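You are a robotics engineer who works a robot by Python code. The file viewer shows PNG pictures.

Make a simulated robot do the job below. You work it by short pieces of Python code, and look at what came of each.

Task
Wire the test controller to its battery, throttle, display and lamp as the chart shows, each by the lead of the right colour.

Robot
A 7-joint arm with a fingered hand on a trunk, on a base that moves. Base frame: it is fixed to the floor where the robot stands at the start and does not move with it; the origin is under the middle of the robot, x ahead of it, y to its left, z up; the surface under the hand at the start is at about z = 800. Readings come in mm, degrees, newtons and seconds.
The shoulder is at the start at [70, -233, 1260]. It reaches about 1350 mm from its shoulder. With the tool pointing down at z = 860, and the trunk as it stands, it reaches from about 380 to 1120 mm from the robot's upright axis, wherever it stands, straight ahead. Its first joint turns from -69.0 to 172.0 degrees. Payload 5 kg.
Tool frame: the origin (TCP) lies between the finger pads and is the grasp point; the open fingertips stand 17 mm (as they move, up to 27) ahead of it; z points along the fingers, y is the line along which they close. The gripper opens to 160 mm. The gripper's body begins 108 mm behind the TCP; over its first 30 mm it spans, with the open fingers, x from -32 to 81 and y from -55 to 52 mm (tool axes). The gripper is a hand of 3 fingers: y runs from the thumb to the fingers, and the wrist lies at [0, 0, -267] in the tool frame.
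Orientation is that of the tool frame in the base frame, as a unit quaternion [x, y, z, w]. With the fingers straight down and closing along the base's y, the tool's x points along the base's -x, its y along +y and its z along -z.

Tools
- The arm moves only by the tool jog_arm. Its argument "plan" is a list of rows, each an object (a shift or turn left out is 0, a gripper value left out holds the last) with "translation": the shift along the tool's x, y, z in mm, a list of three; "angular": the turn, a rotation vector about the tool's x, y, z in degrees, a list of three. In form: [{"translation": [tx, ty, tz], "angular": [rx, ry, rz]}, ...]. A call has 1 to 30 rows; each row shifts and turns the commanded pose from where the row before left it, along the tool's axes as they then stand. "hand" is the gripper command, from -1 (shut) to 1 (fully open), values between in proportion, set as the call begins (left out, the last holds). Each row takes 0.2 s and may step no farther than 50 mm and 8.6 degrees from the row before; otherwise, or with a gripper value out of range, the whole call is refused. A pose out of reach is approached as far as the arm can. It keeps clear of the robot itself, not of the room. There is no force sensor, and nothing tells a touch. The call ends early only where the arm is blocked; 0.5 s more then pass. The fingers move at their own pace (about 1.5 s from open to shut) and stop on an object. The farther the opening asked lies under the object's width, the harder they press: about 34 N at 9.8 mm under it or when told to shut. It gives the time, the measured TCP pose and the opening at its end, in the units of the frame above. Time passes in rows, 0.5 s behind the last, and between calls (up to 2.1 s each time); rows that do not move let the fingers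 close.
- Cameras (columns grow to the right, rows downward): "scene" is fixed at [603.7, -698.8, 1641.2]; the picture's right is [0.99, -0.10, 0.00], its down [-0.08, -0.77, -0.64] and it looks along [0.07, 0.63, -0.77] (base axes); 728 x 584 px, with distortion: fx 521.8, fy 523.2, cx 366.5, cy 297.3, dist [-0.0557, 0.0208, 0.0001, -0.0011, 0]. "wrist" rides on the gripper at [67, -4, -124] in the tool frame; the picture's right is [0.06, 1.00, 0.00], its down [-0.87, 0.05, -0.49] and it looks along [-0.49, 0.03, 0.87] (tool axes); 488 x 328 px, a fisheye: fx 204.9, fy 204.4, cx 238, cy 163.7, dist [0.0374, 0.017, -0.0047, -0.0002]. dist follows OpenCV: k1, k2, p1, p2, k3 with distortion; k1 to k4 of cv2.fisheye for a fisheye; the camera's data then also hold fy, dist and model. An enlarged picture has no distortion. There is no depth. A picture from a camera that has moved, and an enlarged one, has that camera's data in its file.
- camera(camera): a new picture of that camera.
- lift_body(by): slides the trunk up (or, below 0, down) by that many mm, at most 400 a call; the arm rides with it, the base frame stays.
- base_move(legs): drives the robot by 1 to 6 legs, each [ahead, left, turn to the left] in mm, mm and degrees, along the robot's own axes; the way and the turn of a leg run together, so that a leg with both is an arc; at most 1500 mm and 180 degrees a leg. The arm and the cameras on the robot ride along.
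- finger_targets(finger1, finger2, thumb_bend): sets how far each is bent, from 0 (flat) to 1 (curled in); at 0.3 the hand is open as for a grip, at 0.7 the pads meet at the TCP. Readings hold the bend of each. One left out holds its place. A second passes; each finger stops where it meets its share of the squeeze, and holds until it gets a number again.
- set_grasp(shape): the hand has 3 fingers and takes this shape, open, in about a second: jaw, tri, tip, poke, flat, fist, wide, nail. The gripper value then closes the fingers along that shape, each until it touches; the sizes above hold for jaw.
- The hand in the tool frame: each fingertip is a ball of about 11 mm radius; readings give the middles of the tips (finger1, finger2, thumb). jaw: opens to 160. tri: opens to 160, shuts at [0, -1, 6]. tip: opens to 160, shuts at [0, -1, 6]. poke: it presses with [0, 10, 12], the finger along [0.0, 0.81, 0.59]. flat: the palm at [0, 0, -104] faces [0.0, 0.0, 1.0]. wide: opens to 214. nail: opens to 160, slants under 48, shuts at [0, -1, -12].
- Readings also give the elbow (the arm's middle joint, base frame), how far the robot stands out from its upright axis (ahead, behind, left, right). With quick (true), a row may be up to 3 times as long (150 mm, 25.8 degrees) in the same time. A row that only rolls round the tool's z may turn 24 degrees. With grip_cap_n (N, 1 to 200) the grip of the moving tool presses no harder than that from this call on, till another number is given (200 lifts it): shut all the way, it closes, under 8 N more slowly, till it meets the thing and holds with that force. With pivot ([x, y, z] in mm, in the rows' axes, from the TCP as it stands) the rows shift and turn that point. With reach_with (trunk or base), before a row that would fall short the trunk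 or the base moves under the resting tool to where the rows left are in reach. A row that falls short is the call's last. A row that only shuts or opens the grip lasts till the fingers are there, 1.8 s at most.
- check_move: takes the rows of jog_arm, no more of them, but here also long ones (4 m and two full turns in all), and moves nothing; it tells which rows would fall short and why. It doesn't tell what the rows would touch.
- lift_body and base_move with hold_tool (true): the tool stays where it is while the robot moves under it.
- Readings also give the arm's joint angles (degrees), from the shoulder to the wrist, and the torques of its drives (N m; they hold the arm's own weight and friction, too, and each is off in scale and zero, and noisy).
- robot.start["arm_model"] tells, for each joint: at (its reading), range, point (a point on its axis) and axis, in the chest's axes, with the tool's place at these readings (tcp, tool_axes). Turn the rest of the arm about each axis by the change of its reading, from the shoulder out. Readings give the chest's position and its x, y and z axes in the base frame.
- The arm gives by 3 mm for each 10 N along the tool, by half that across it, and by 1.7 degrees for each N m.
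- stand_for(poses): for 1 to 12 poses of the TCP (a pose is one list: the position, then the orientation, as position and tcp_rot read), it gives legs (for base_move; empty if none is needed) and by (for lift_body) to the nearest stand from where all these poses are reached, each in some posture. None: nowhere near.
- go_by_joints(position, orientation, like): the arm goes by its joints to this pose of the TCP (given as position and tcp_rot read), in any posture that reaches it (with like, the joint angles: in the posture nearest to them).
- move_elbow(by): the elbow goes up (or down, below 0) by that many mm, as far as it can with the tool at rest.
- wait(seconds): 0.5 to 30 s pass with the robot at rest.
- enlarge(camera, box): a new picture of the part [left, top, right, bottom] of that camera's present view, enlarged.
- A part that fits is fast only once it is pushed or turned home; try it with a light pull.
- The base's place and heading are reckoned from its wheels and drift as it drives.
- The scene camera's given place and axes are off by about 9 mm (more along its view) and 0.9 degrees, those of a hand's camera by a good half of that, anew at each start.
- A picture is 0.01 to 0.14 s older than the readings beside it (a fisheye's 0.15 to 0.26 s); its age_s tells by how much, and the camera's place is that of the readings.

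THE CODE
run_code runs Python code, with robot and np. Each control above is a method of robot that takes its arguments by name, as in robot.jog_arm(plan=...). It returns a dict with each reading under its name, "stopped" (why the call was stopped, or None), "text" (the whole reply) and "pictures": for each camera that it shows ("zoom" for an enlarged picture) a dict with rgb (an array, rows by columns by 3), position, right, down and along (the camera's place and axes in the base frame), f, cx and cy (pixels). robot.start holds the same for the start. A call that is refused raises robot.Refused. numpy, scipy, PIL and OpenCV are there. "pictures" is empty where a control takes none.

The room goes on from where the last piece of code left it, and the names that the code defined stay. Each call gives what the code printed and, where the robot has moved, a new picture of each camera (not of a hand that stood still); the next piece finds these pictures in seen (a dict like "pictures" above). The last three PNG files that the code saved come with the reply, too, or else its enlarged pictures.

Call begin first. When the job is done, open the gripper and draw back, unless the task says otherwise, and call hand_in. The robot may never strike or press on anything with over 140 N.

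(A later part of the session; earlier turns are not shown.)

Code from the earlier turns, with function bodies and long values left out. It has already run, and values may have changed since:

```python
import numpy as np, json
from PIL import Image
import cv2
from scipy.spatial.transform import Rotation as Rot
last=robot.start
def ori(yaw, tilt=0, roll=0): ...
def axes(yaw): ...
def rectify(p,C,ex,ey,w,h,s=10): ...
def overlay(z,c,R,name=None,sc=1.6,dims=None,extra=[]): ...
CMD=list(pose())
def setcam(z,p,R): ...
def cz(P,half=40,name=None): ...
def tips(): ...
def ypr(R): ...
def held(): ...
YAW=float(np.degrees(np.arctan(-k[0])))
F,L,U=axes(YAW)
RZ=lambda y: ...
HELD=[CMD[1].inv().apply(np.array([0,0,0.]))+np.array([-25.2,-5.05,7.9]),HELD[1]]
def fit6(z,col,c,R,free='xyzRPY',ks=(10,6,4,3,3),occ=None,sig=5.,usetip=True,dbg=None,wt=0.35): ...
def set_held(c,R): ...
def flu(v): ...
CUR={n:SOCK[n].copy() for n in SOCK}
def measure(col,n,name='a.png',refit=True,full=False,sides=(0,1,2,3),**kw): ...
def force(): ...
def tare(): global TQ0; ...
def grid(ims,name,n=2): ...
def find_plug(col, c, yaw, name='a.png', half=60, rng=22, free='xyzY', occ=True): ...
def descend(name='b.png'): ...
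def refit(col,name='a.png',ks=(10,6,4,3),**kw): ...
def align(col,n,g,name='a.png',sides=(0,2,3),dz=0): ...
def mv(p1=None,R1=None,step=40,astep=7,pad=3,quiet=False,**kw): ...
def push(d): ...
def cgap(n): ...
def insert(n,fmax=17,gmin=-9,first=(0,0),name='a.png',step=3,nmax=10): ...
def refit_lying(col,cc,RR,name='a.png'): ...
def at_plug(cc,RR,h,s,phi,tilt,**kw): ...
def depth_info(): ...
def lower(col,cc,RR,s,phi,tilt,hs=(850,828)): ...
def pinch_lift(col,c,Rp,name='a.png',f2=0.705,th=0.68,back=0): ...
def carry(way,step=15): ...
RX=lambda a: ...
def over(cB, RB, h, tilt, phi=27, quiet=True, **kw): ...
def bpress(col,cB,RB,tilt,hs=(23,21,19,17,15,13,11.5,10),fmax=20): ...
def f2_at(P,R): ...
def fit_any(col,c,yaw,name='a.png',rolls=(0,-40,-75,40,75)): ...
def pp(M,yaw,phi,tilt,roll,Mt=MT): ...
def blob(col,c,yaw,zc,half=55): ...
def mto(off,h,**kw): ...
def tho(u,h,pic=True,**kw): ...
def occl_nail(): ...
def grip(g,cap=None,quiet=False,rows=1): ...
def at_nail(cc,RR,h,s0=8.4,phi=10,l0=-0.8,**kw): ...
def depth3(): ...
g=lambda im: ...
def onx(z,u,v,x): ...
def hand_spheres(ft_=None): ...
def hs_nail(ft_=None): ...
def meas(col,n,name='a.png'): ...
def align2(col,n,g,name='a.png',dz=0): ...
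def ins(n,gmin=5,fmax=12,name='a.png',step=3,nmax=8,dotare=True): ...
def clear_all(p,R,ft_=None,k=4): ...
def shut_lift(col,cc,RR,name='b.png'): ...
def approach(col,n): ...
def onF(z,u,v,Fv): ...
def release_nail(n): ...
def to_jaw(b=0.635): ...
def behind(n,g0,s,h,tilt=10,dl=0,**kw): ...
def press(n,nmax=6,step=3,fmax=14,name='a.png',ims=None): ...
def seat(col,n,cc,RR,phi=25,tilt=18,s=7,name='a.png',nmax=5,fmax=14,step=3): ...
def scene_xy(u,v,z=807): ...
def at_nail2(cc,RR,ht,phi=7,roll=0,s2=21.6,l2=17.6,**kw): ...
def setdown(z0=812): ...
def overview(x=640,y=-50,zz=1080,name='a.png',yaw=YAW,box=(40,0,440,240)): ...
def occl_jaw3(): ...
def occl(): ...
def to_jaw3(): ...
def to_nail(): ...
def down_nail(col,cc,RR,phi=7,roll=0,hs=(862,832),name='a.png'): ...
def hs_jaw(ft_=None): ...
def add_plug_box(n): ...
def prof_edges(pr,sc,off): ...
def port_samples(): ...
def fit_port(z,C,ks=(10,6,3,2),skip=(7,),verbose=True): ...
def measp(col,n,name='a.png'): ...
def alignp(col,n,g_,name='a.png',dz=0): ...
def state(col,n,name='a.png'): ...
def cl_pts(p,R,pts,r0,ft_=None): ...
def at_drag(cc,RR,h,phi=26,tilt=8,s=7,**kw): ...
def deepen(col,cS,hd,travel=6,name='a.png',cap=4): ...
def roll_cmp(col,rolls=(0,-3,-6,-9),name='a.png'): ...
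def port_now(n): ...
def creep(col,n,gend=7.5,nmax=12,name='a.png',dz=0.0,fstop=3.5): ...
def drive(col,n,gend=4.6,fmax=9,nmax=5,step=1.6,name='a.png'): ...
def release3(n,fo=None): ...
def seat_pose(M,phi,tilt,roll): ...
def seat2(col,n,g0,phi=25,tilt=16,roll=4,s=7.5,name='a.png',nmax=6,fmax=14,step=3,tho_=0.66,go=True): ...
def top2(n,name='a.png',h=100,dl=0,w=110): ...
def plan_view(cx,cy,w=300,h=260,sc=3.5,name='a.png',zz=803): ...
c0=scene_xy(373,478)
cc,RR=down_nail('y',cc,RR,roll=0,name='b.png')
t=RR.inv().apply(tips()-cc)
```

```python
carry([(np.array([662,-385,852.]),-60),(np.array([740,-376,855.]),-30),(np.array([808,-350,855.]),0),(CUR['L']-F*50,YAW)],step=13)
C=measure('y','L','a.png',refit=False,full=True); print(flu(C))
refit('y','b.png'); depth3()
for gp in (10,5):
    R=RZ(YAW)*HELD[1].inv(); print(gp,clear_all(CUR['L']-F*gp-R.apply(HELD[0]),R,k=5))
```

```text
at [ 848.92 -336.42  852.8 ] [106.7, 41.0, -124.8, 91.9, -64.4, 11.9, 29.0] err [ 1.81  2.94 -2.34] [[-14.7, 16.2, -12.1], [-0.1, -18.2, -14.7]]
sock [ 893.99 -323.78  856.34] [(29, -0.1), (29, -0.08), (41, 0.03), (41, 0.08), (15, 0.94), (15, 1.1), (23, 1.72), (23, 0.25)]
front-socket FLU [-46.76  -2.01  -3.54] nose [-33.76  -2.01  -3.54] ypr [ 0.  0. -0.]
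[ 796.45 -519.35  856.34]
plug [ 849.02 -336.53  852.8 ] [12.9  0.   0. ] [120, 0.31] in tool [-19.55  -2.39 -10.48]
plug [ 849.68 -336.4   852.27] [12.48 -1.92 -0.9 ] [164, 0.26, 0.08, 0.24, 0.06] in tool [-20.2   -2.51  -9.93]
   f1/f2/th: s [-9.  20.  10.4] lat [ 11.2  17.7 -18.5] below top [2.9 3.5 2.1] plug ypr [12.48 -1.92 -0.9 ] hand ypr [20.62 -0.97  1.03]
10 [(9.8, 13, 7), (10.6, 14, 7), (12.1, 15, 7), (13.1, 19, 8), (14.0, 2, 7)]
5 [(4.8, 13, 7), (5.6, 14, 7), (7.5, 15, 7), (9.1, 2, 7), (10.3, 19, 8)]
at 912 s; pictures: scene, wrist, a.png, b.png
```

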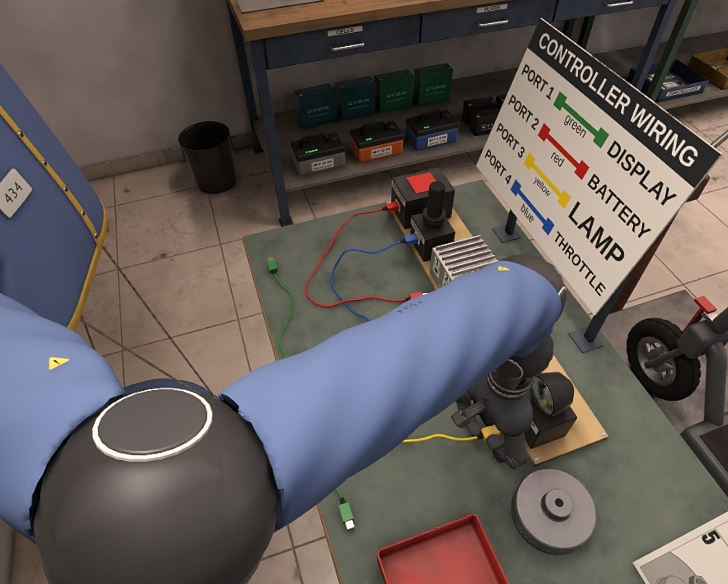

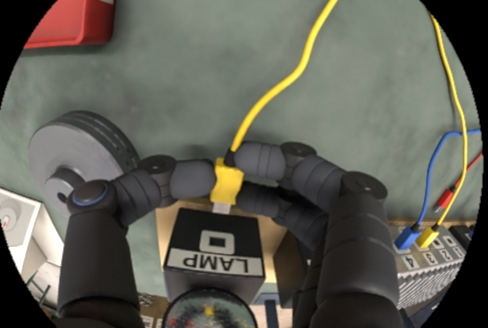

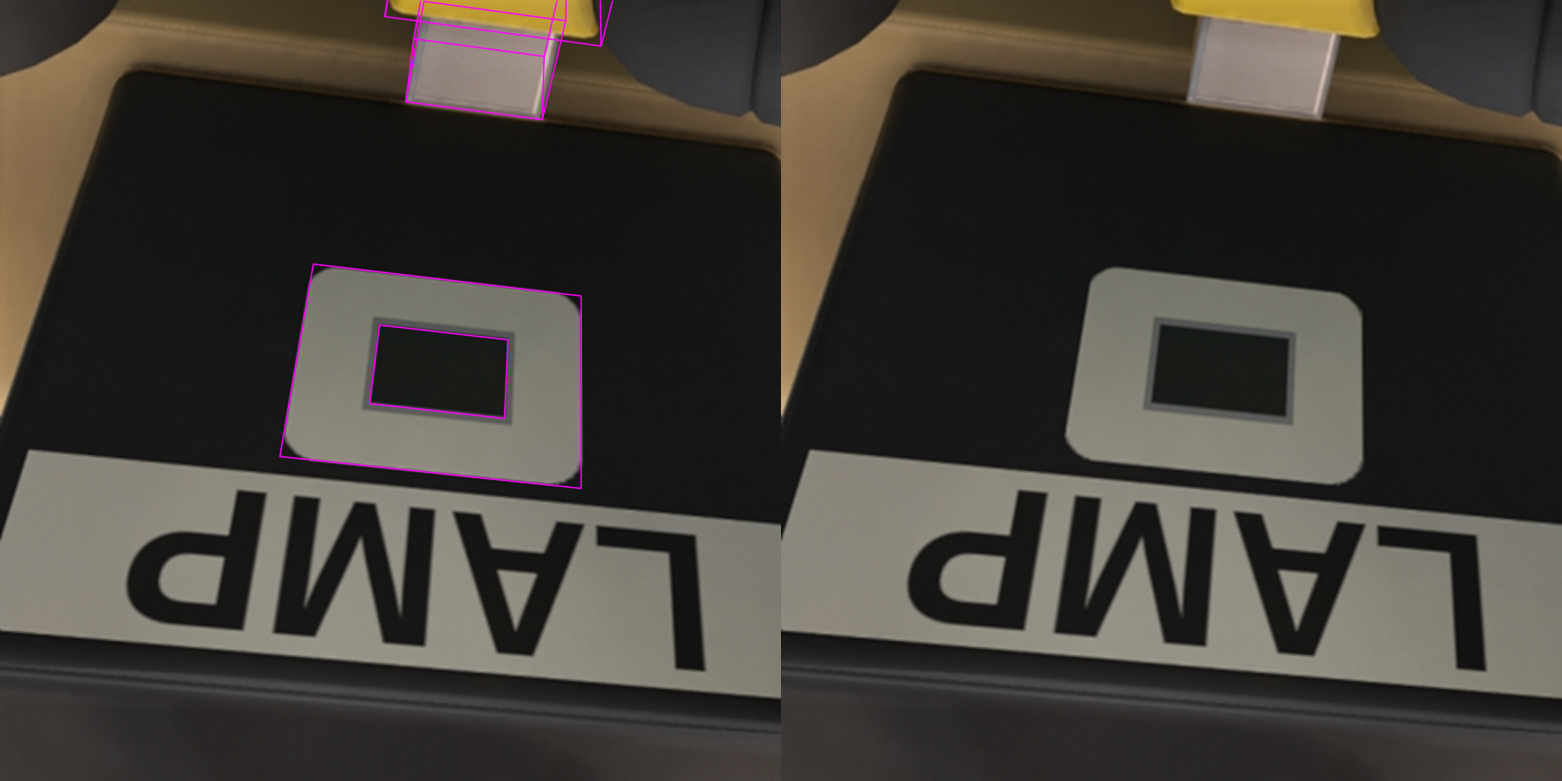

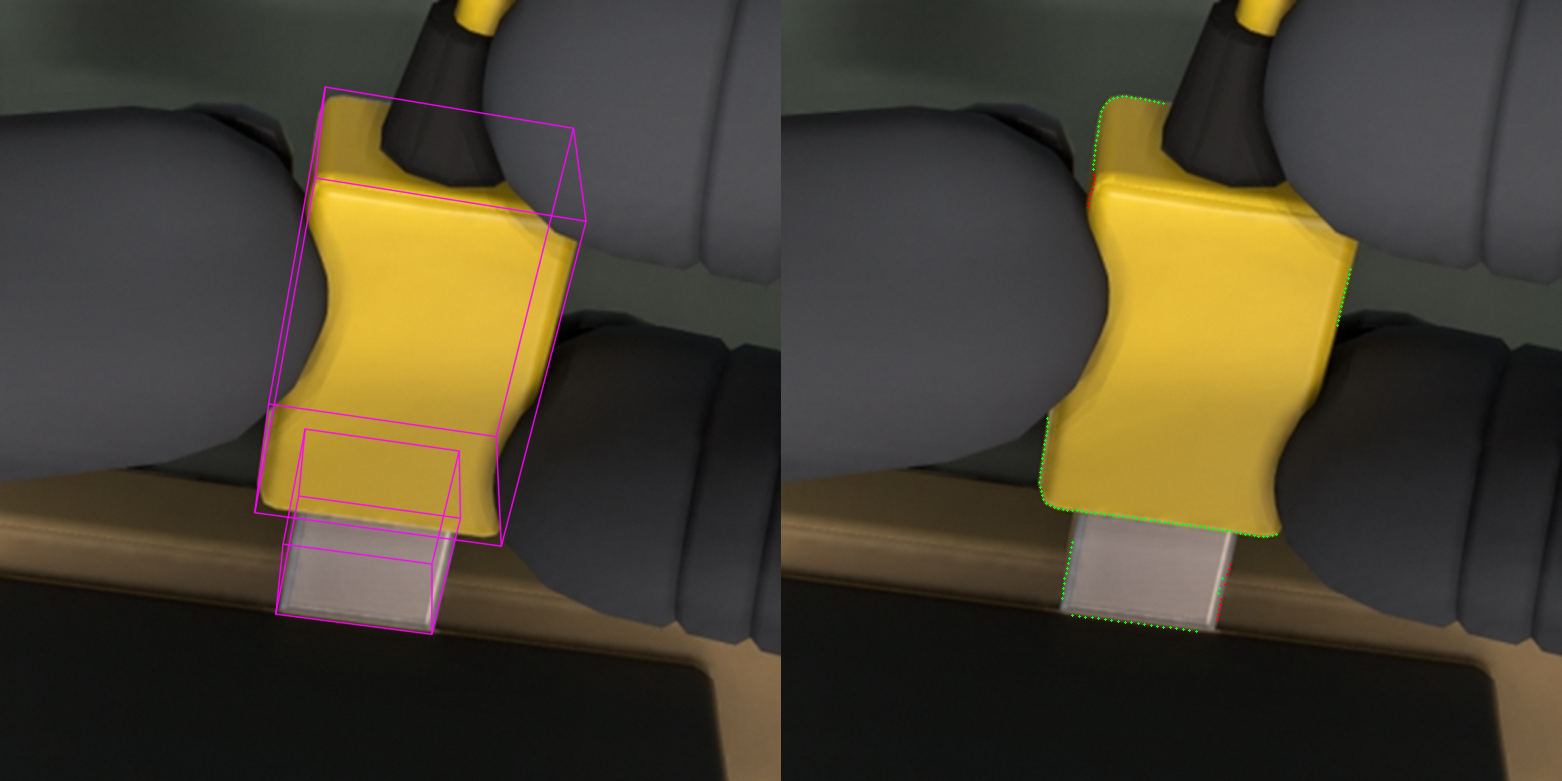

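```python
def fit_level(col,roll=None,name='b.png',pitch=0.):
    cH,RH=held(); Rl=CMD[1]*ori(0,0).inv(); y_,p_,r_=ypr(Rl.inv()*RH)
    z=cz(cH+RH.apply([-8,0,0]),32); res=[]
    for r0 in ([roll] if roll is not None else (1,0,-1,-2,-3,-4,-5,-6)):
        cc,RR,q=fit6(z,col,cH,Rl*RZ(y_)*Rot.from_euler('y',pitch,degrees=True)*RX(r0),free='xyzY',ks=(10,6,4,3),occ=occl(),usetip=True,wt=0.3)
        res.append((q[1],r0,cc,RR,q)); print(r0,q,CMD[1].inv().apply(cc-CMD[0]).round(2),round(ypr(Rl.inv()*RR)[0],2))
    _,r0,cc,RR,q=min(res,key=lambda t:t[0]); set_held(cc,RR)
    z_=dict(z); z_['rgb']=g(z['rgb']); Image.fromarray(np.hstack([overlay(z_,cc,RR),cv2.resize(z_['rgb'],None,fx=1.6,fy=1.6,interpolation=cv2.INTER_CUBIC)])).save(name)
    print('roll',r0); depth3()
fit_level('y')
```

```text
1 [166, 0.73, 0.22, 0.09, 0.23] [-20.04  -2.27 -10.09] -7.17
0 [166, 0.62, 0.22, 0.15, 0.18] [-19.95  -2.34 -10.17] -7.44
-1 [164, 0.42, 0.22, 0.22, 0.11] [-19.89  -2.41 -10.23] -7.82
-2 [163, 0.27, 0.24, 0.27, 0.08] [-19.94  -2.49 -10.14] -8.03
-3 [162, 0.39, 0.24, 0.3, 0.05] [-19.88  -2.53 -10.2 ] -8.37
-4 [163, 0.58, 0.23, 0.31, 0.08] [-19.78  -2.56 -10.31] -8.68
-5 [161, 0.83, 0.22, 0.33, 0.07] [-19.69  -2.59 -10.42] -8.96
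-6 [161, 0.98, 0.2, 0.35, 0.06] [-19.59  -2.62 -10.54] -9.25
roll -2
   f1/f2/th: s [-8.8 20.2 10.5] lat [ 11.3  17.7 -18.5] below top [3.8 3.9 2.6] plug ypr [12.59 -0.82 -0.84] hand ypr [20.62 -0.97  1.03]
at 912 s; pictures: b.png
```

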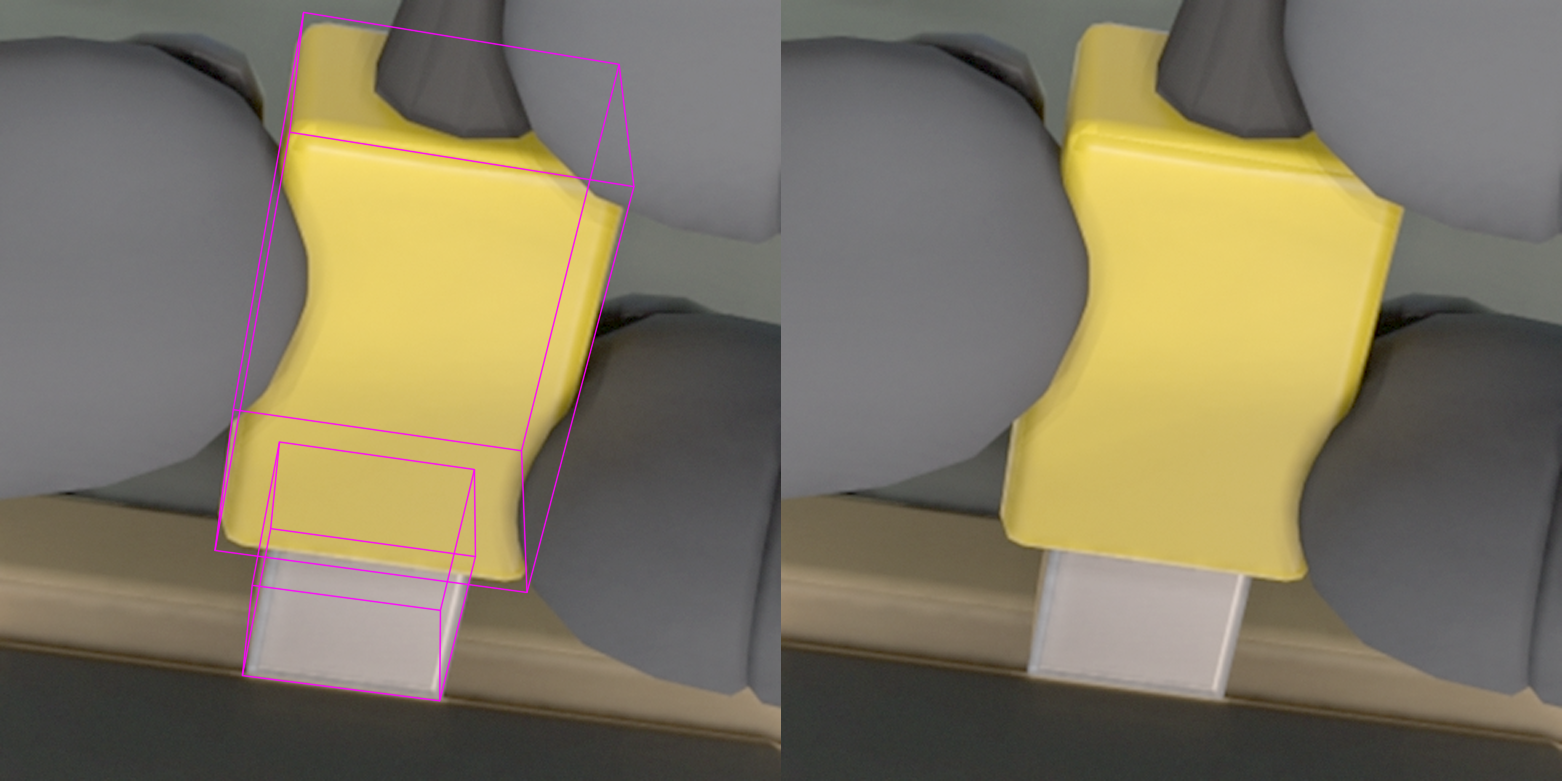

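```python
align2('y','L',27,None); align2('y','L',21,None); align2('y','L',16.5,None)
creep('y','L',fstop=4.5)
```

```text
sock [ 894.57 -324.46  855.03] front-socket FLU [-27.41   0.79   1.32] pose err [ 4.2  2.3 -1. ]
sock [ 894.39 -324.88  855.02] front-socket FLU [-20.72   0.37   0.  ] pose err [ 2.68  2.05 -1.48]
sock [ 894.35 -325.05  855.03] front-socket FLU [-16.42   0.16  -0.01] pose err [ 2.56  2.38 -0.88]
gap 16.5 eL 0.17 eU 0.04 force [0. 0. 0.]
gap 14.3 eL -0.45 eU 0.29 force [0.1 0.1 0.3]
gap 12.0 eL -0.04 eU -0.53 force [-0.1  0.5 -0.5]
gap 10.7 eL 0.72 eU -0.07 force [ 0.2 -0.1  0.2]
gap 10.4 eL -0.55 eU -0.12 force [ 0.  -0.2  0.9]
gap 10.4 eL -0.53 eU -0.32 force [0.1 0.2 2.1]
gap 8.6 eL 0.01 eU 0.03 force [ 2.3 -0.4  1.6]
gap 7.5 eL 0.14 eU 0.53 force [4.7 0.5 1.4]
at 920 s; pictures: scene, wrist, a.png
```

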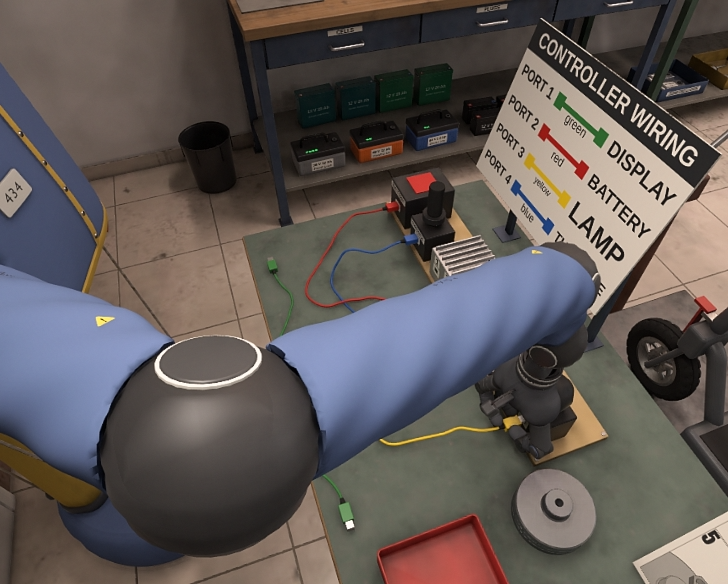

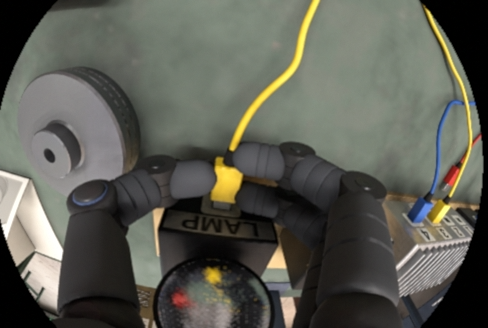

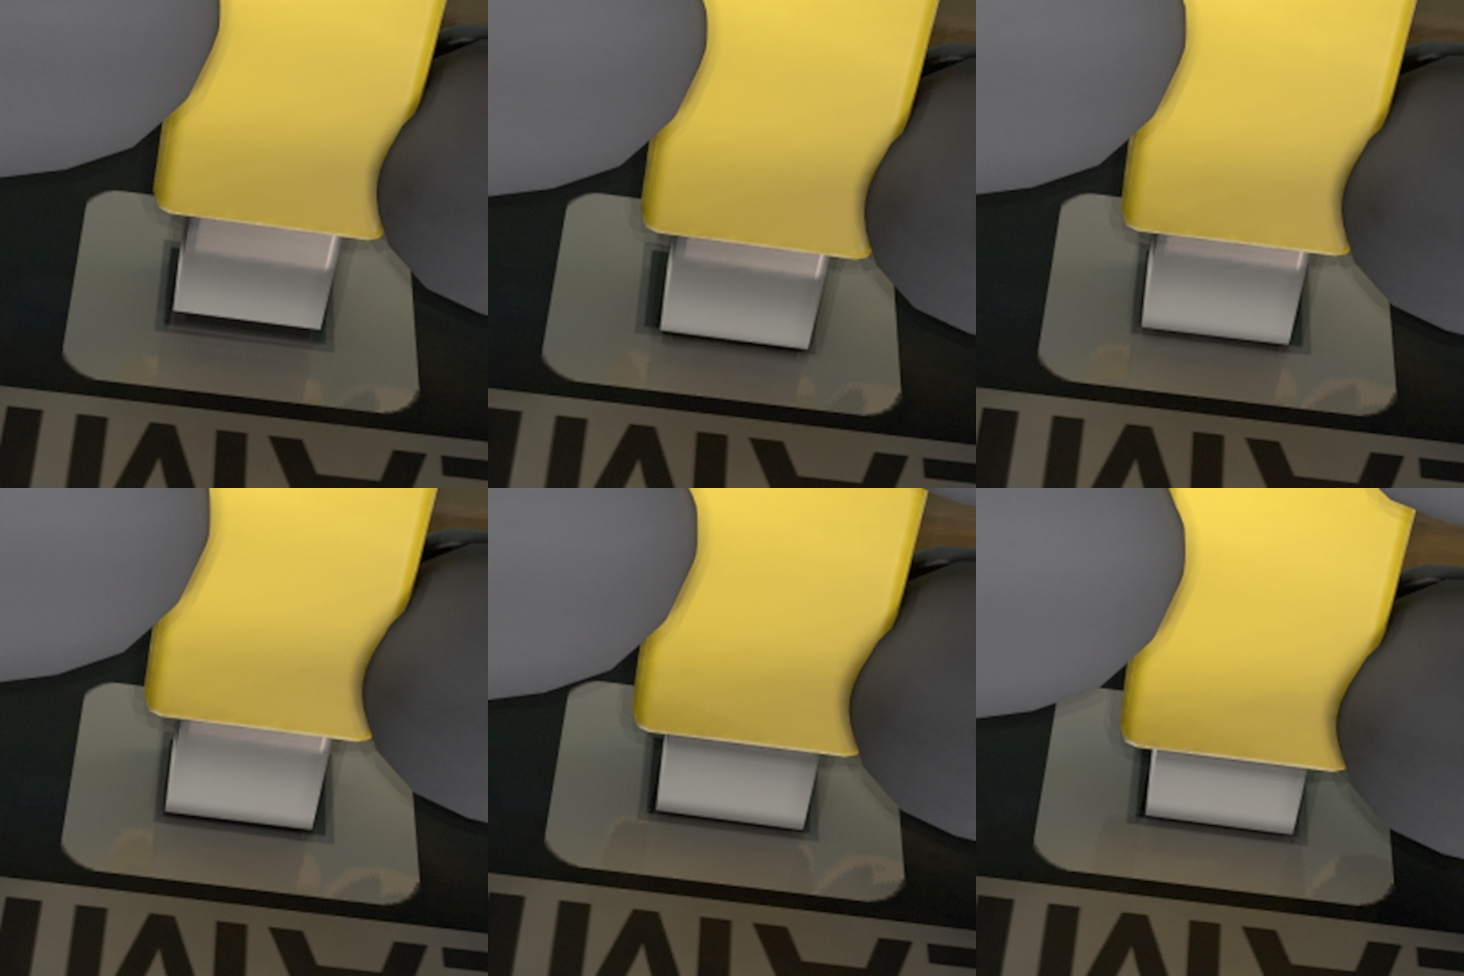

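```python
g0=drive('y','L',gend=4.2,fmax=10)
```

```text
gap 4.6 eL 0.25 eU -2.01 slip [ 0.5 -0.  -2. ] [114, 0.28] force [3.5 0.8 0.2] [[-14.0, 15.9, -10.7], [0.4, -18.3, -13.8]]
gap 4.2 eL 0.28 eU -1.83 slip [ 0.3 -0.1 -1.7] [114, 0.26] force [5.9 1.2 0.6] [[-14.0, 15.9, -10.7], [0.4, -18.3, -13.8]]
at 921 s; pictures: scene, wrist, a.png
```

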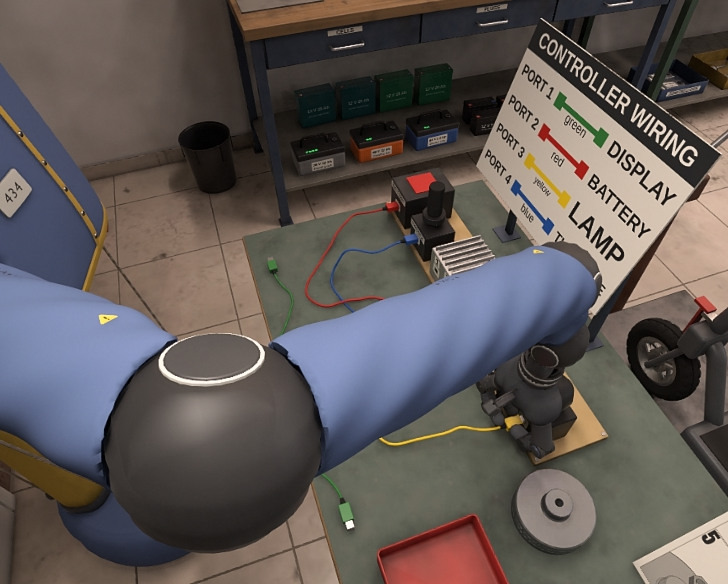

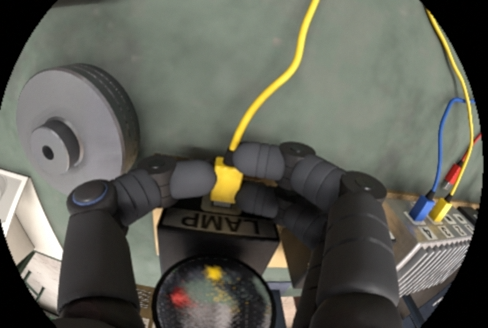

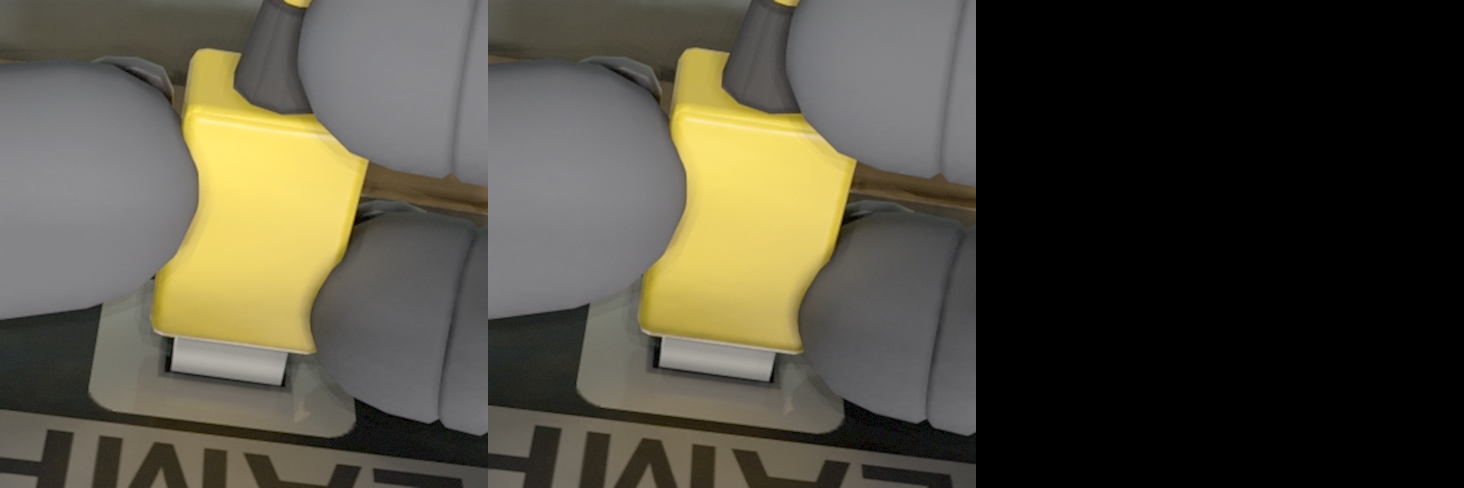

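```python
push([1.2,0,0])
im=release_nail('L'); to_jaw(0.63)
print(clear_all(*seat_pose(CUR['L']-F*17+U*2,25,16,0),[last['fingertips'][0],[-15,13,5],[0,-19,5]],k=3))
print(clear_all(*seat_pose(CUR['L']-F*25+U*15,25,16,0),k=3))
seat2('y','L',4.2,roll=0,tho_=0.635)
```

```text
err FLU [ 1.1   1.87 -1.31] force FLU [ 7.9 -0.6  1. ] tips [[-15.7, 14.9, -11.4], [0.4, -18.3, -13.8]]
   err FLU [ 3.18  1.86 -1.11] force FLU [ 0.4 -0.7  2.8] tips [[-15.7, 14.9, -11.4], [0.4, -18.3, -13.8]]
grip -0.7 [[14.7, 23.3, -12.5], [-15.0, 22.6, -12.9], [0.2, -25.0, -13.6]] 24.9
(0.0, 0.63, 0.63) [0.0, 0.63, 0.63] [[15.1, 126.0, -15.0], [-15.0, 25.1, 7.6], [-0.6, -24.7, 5.4]] 139.3
[(5.0, 0, 7), (5.2, 1, 7), (5.7, 2, 7)]
[(10.1, 0, 7), (10.9, 1, 7), (11.1, 1, 8)]
plug [-6.38  0.22 -2.88] [ 0.04  1.94 -0.42] [244, 0.11]
[(12.0, 0, 7), (12.4, 1, 7)]
   err FLU [ 3.92  3.07 -1.16] force FLU [-0.2  0.7  0.2] tips [[-15.0, 25.1, 7.6], [-0.6, -24.7, 5.4]]
   err FLU [ 3.9   2.97 -1.46] force FLU [-2.7  0.7 -0.4] tips [[-15.4, 12.9, 3.4], [0.9, -18.2, 5.5]]
   err FLU [ 1.88  1.91 -0.56] force FLU [2.9 1.9 0.1] tips [[-15.4, 12.9, 3.4], [-0.6, -16.8, 6.5]]
   err FLU [ 0.71  0.05 -0.26] force FLU [10.2  1.4 -3.4] tips [[-14.3, 14.3, 4.7], [-0.6, -16.8, 6.5]]
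   err FLU [ 0.32  0.67 -2.17] force FLU [ 9.3  1.8 -0.5] tips [[-14.8, 15.4, 4.4], [0.4, -16.1, 6.2]]
   err FLU [-0.16  0.62 -1.07] force FLU [ 9.2  1.4 -1.2] tips [[-14.8, 15.4, 4.4], [0.4, -16.1, 6.2]]
   err FLU [-1.7   0.82 -1.37] force FLU [12.3  1.1 -1.1] tips [[-14.8, 15.4, 4.4], [0.4, -16.1, 6.2]]
   err FLU [-2.33  0.5  -2.87] force FLU [16.4  0.7 -2.1] tips [[-14.8, 16.4, 3.5], [-0.2, -14.8, 4.9]]
travel 15 [(1.5, 0, 7), (1.7, 1, 7)]
   err FLU [ 2.82  2.14 -1.47] force FLU [4.1 0.  1.1] tips [[-15.8, 14.5, 4.1], [-0.2, -14.8, 4.9]]
   err FLU [4.59 0.08 0.03] force FLU [-0.3  0.2 -0.6] tips [[-14.8, 26.8, 6.0], [0.0, -26.3, 4.6]]
at 951 s; pictures: scene, wrist, b.png, a.png
```

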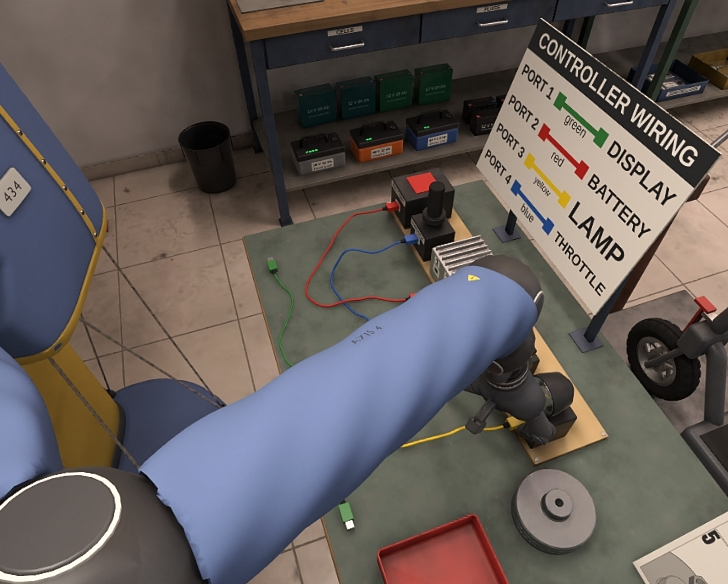

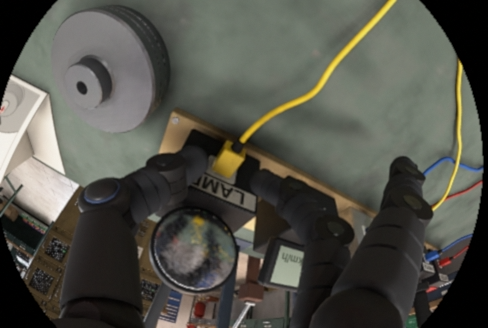

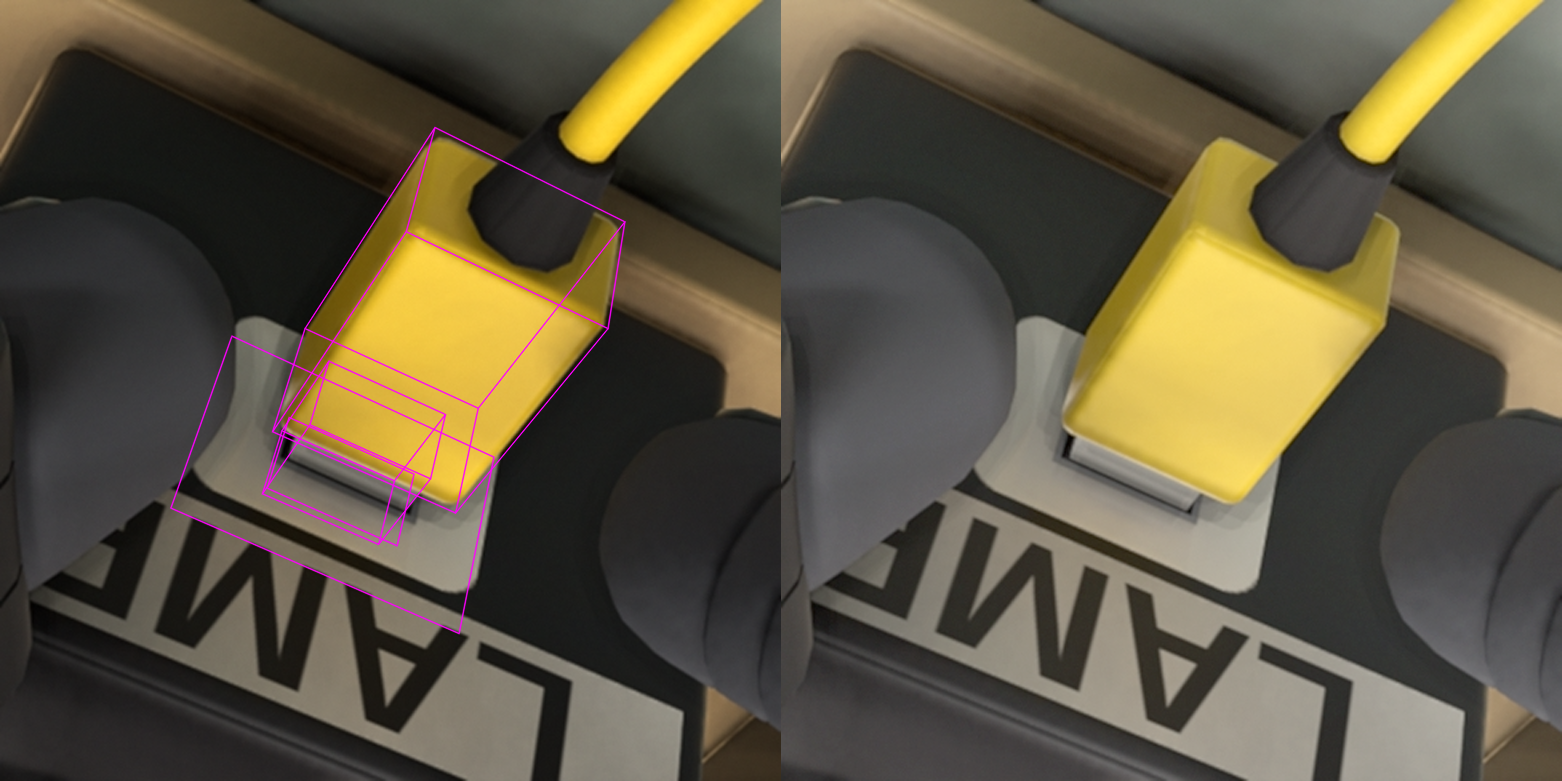

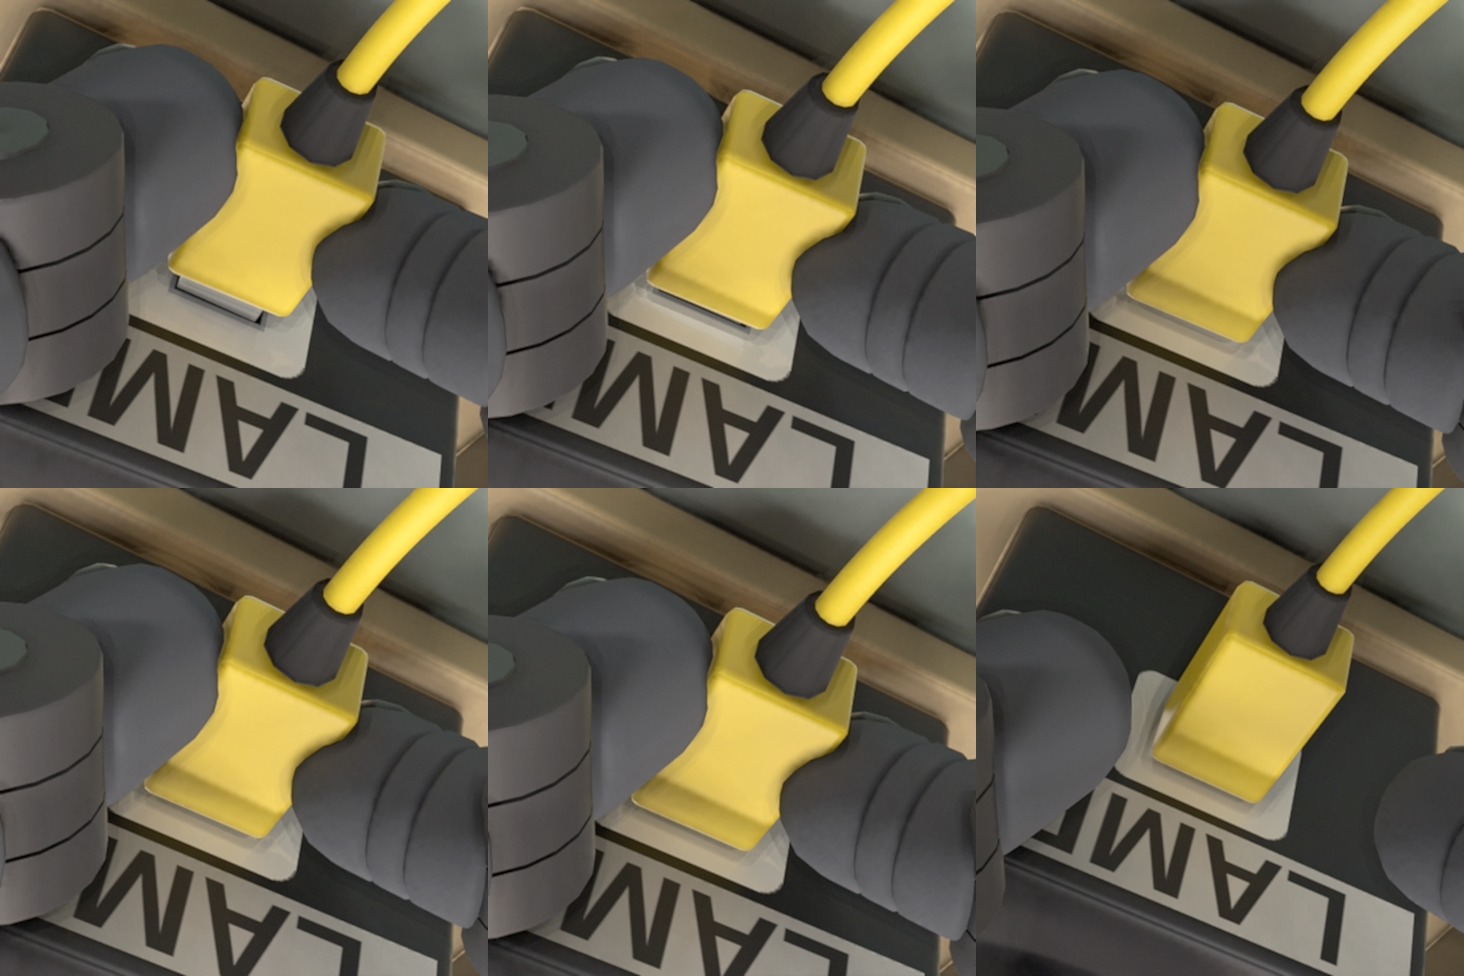

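```python
add_plug_box('L')
top2('L','b.png',h=125,w=60)
mv(CUR['L']-F*100+U*125,ori(YAW,0),quiet=True)
to_jaw3()
mv(np.array([730,-70,985.]),ori(YAW,0),quiet=True)
wv=plan_view(690,-70,400,260,sc=3.2)
```

```text
at 963 s; pictures: scene, wrist, b.png, a.png
```

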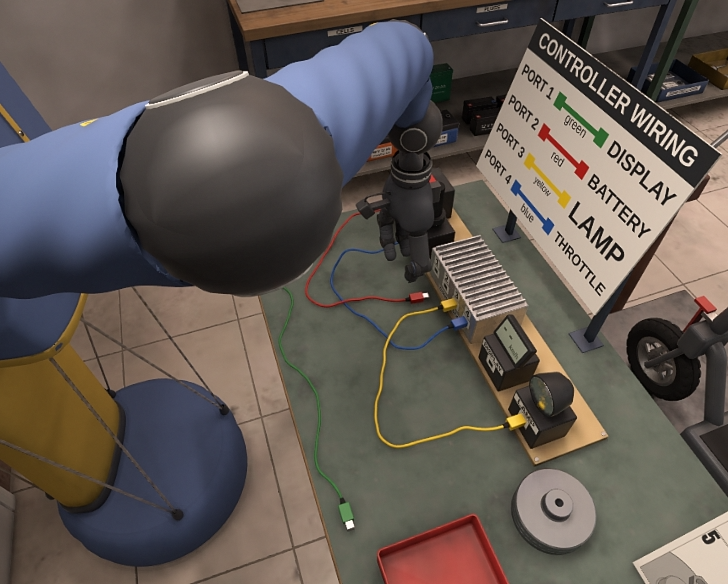

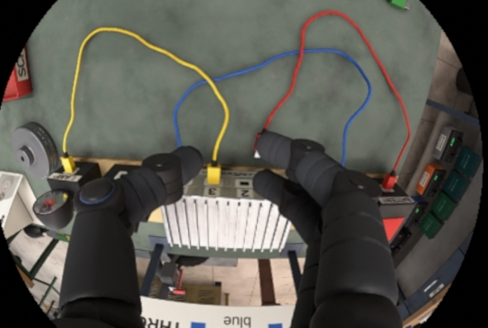

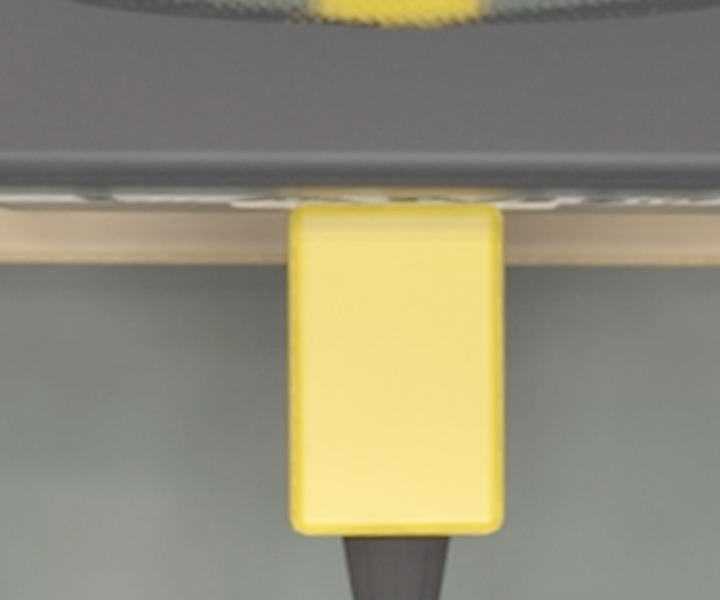

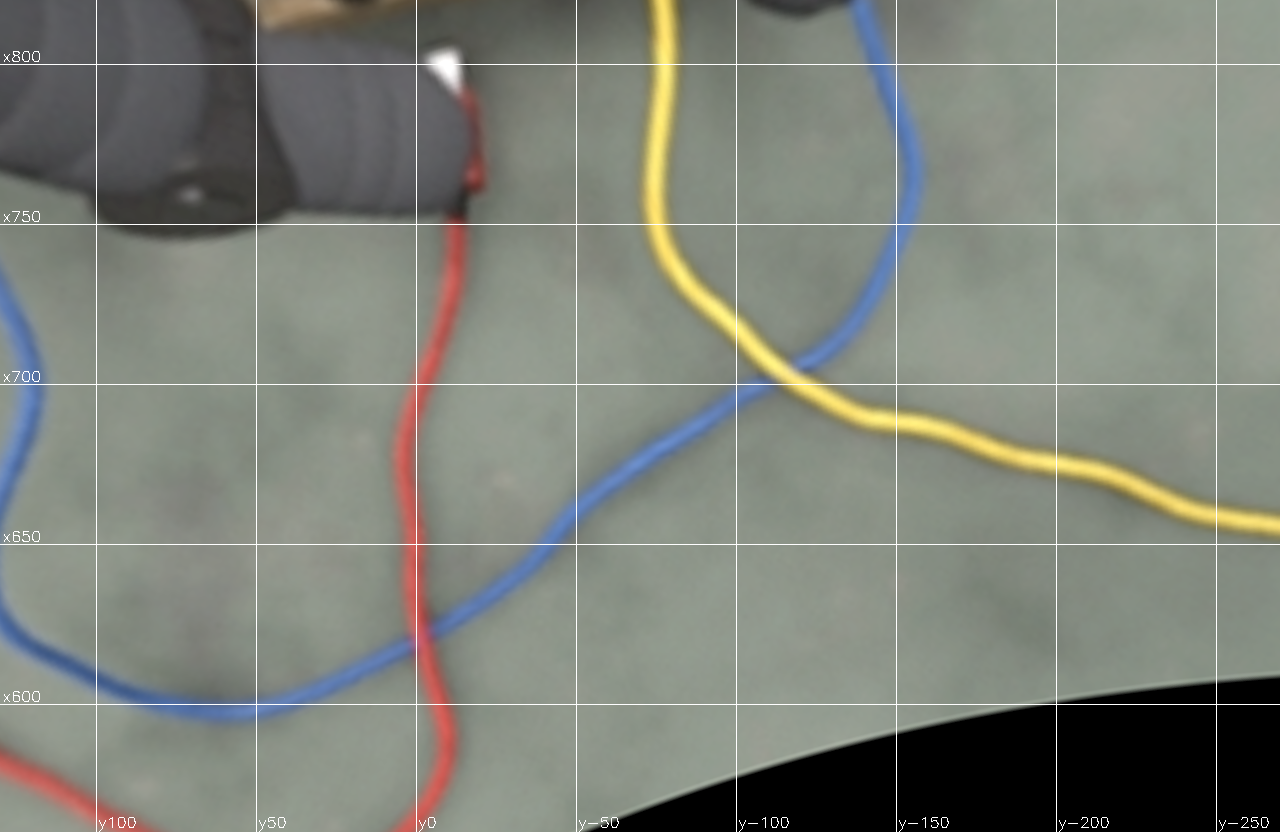

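```python
mv(np.array([768,-10,890.]),ori(14,0),quiet=True)
cc,RR=find_plug('r',np.array([773,-11,807.]),6,None)
cc,RR=down_nail('r',cc,RR,roll=3,name='b.png')
t=RR.inv().apply(tips()-cc)
assert abs(t[1,0]+28-20.5)<2.5 and abs(t[1,1]+t[2,1])<4.5
shut_lift('r',cc,RR,None)
fit_level('r',name='a.png')
```

```text
coarse [786.4  -10.18 806.7 ] 5.7 29.6 18.8
plug [786.47 -10.25 806.7 ] 5.6 [250, 0.31] | free [786.29 -10.28 807.13] [5.64 0.   0.  ] [250, 0.23]
plug [785.87  -9.85 806.63] [ 5.97 -0.28 -0.29] [249, 0.2]
plug [785.01 -10.21 807.97] [ 5.67  1.18 -0.34] [248, 0.17]
plug [785.22 -11.26 807.61] [ 5.37  1.23 -0.42] [248, 0.15]
plug [785.45 -10.6  808.3 ] [ 5.58  0.89 -0.5 ] [248, 0.14]
817.0 824.1 [-0.1  0.2 -0.1]
816.0 824.3 [-0.  -0.2 -0.3]
815.0 822.2 [-0.2 -0.1  0.2]
814.0 822.2 [-0.4 -0.2 -0.2]
813.0 821.3 [-0.9 -0.3  0.2]
812.0 819.1 [ 0.1 -0.4 -0.7]
811.0 819.6 [ 0.5 -0.6 -3.8]
plug [785.28 -10.9  807.68] [ 5.79  0.65 -0.6 ] [250, 0.14]
tips s [-9.7 21.  12.3] lat [ 23.6  26.1 -23.8] below top [2.9 2.3 0. ]
grip -1 [[14.9, 15.6, 5.7], [-14.9, 16.6, 7.3], [0.1, -17.8, 4.8]] 10.8
[[14.9, 15.6, 5.7], [-14.9, 16.6, 7.3], [-0.3, -17.2, 5.4]] [-0.  -0.6 -0.8]
plug [785.1   -9.82 807.87] [ 1.45  1.57 -1.43] [123, 0.21]
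grip -1 [[14.7, 15.1, 6.8], [-14.9, 15.9, 7.1], [0.1, -16.0, 5.3]] 10.2
[[14.6, 12.3, 4.1], [-15.1, 17.7, 6.5], [0.9, -14.5, 4.4]]
plug [785.56  -7.25 831.83] [ 8.44  1.73 -1.22] [104, 0.4] in tool [-20.07   0.22  10.61]
plug [784.85  -7.65 833.79] [ 6.96 -3.7  -5.34] [123, 0.37, 0.07, -0.44, 0.36] in tool [-19.28  -0.12   8.67]
   f1/f2/th: s [-6.6 22.2  9.7] lat [  8.6  17.2 -16.6] below top [-0.7  3.2  1.7] plug ypr [ 6.96 -3.7  -5.34] hand ypr [12.57  0.37 -2.98]
1 [122, 0.43, 0.47, 0.0, -0.13] [-18.86   0.35   8.57] -4.31
0 [121, 0.4, 0.46, 0.05, -0.13] [-18.84   0.21   8.56] -4.74
-1 [124, 0.44, 0.46, 0.19, -0.03] [-18.85   0.03   8.6 ] -5.24
-2 [123, 0.33, 0.46, 0.23, 0.35] [-18.92  -0.12   8.72] -5.8
-3 [134, 0.57, 0.46, -0.01, 0.42] [-19.05  -0.65   8.95] -7.07
-4 [143, 0.4, 0.46, -0.47, 0.11] [-19.16  -0.94   9.14] -7.92
-5 [146, 0.41, 0.46, -0.45, -0.05] [-19.2   -1.11   9.22] -8.43
-6 [146, 0.45, 0.46, -0.26, -0.25] [-19.25  -1.33   9.31] -9.03
roll -2
   f1/f2/th: s [-6.6 22.4  9.7] lat [  8.8  17.3 -16.4] below top [1.6 3.7 2.8] plug ypr [ 6.78  0.06 -5.  ] hand ypr [12.57  0.37 -2.98]
at 983 s; pictures: scene, wrist, b.png, a.png
```

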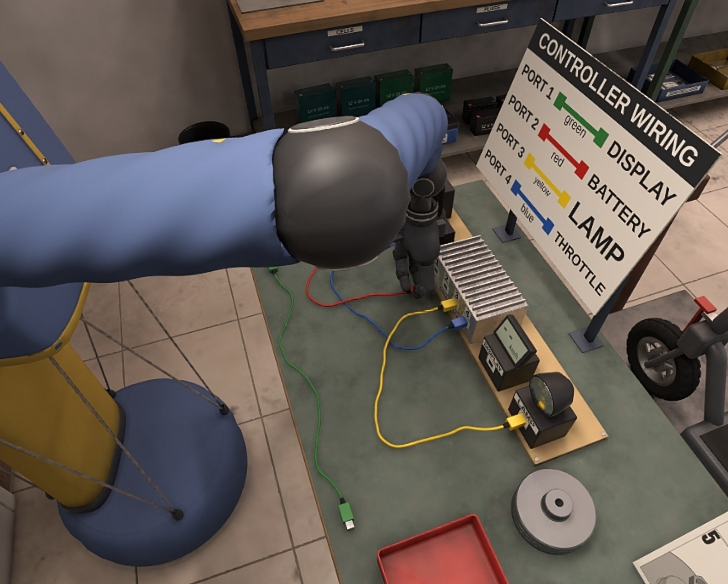

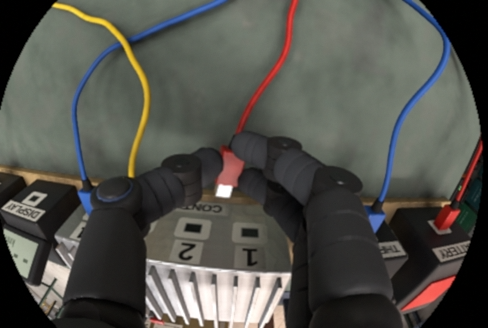

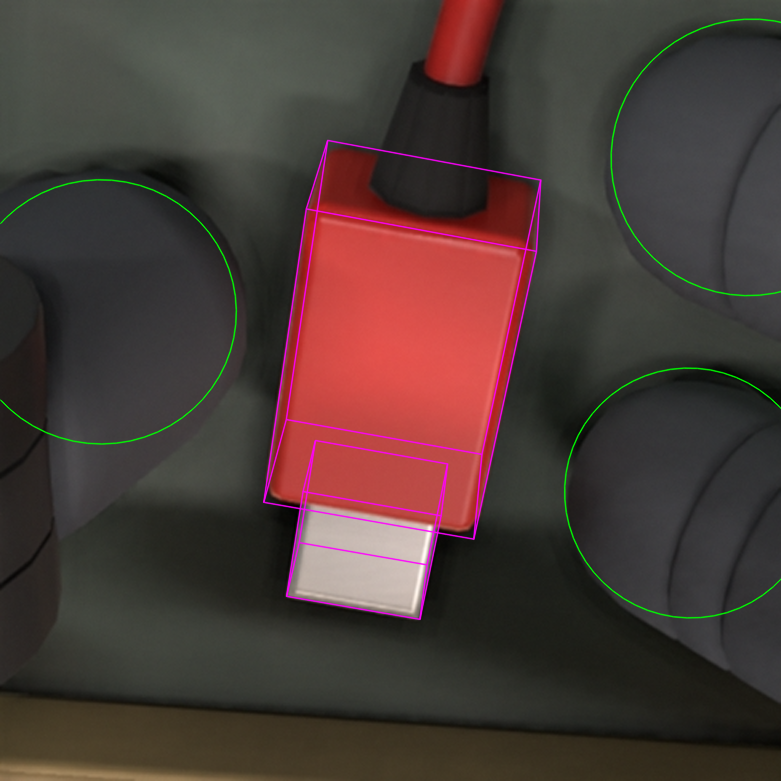

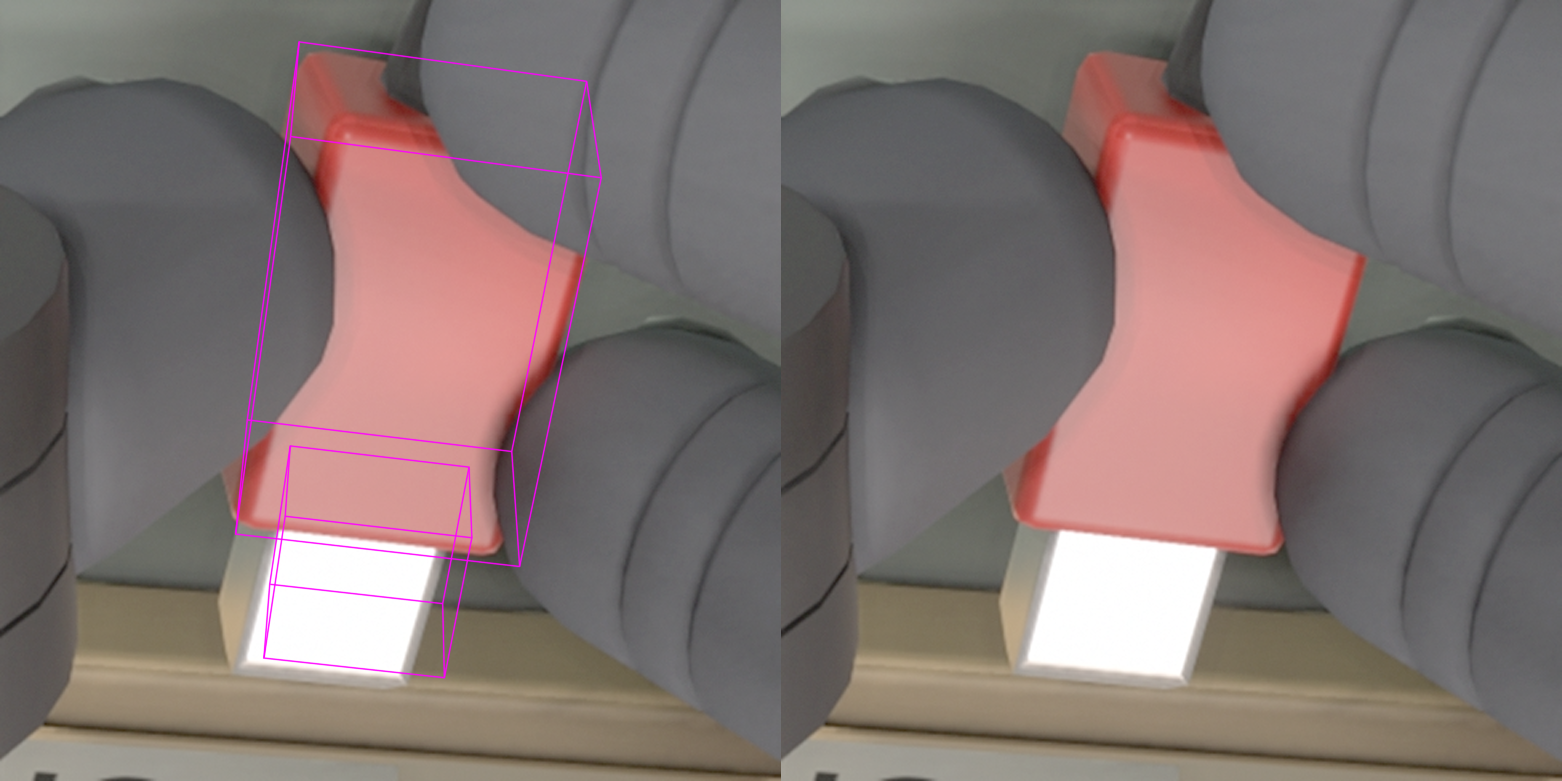

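```python
mv(CMD[0]-[0,0,19],step=6,quiet=True); tare()
for i in range(8):
    mv(CMD[0]-[0,0,1.0],quiet=True); fo=force(); print(fo.round(1),last['fingertips'])
    if fo[2]<-2: break
grip(-0.62,rows=3); mv(CMD[0]+[0,0,25],step=8,quiet=True)
cc,RR=fit_any('r',np.array([785,-9,807.]),5,'a.png',rolls=(0,-30))
```

```text
[-1.   0.6 -2.7] [[14.6, 12.3, 4.1], [-15.1, 17.7, 6.5], [0.9, -14.5, 4.4]]
grip -0.62 [[15.6, 26.4, 5.7], [-14.5, 25.4, 7.1], [-0.3, -26.9, 4.2]] 30.3
plug [786.04  -8.52 807.85] [ 4.65  1.22 -0.41] [247, 0.18]
at 988 s; pictures: scene, wrist, a.png
```

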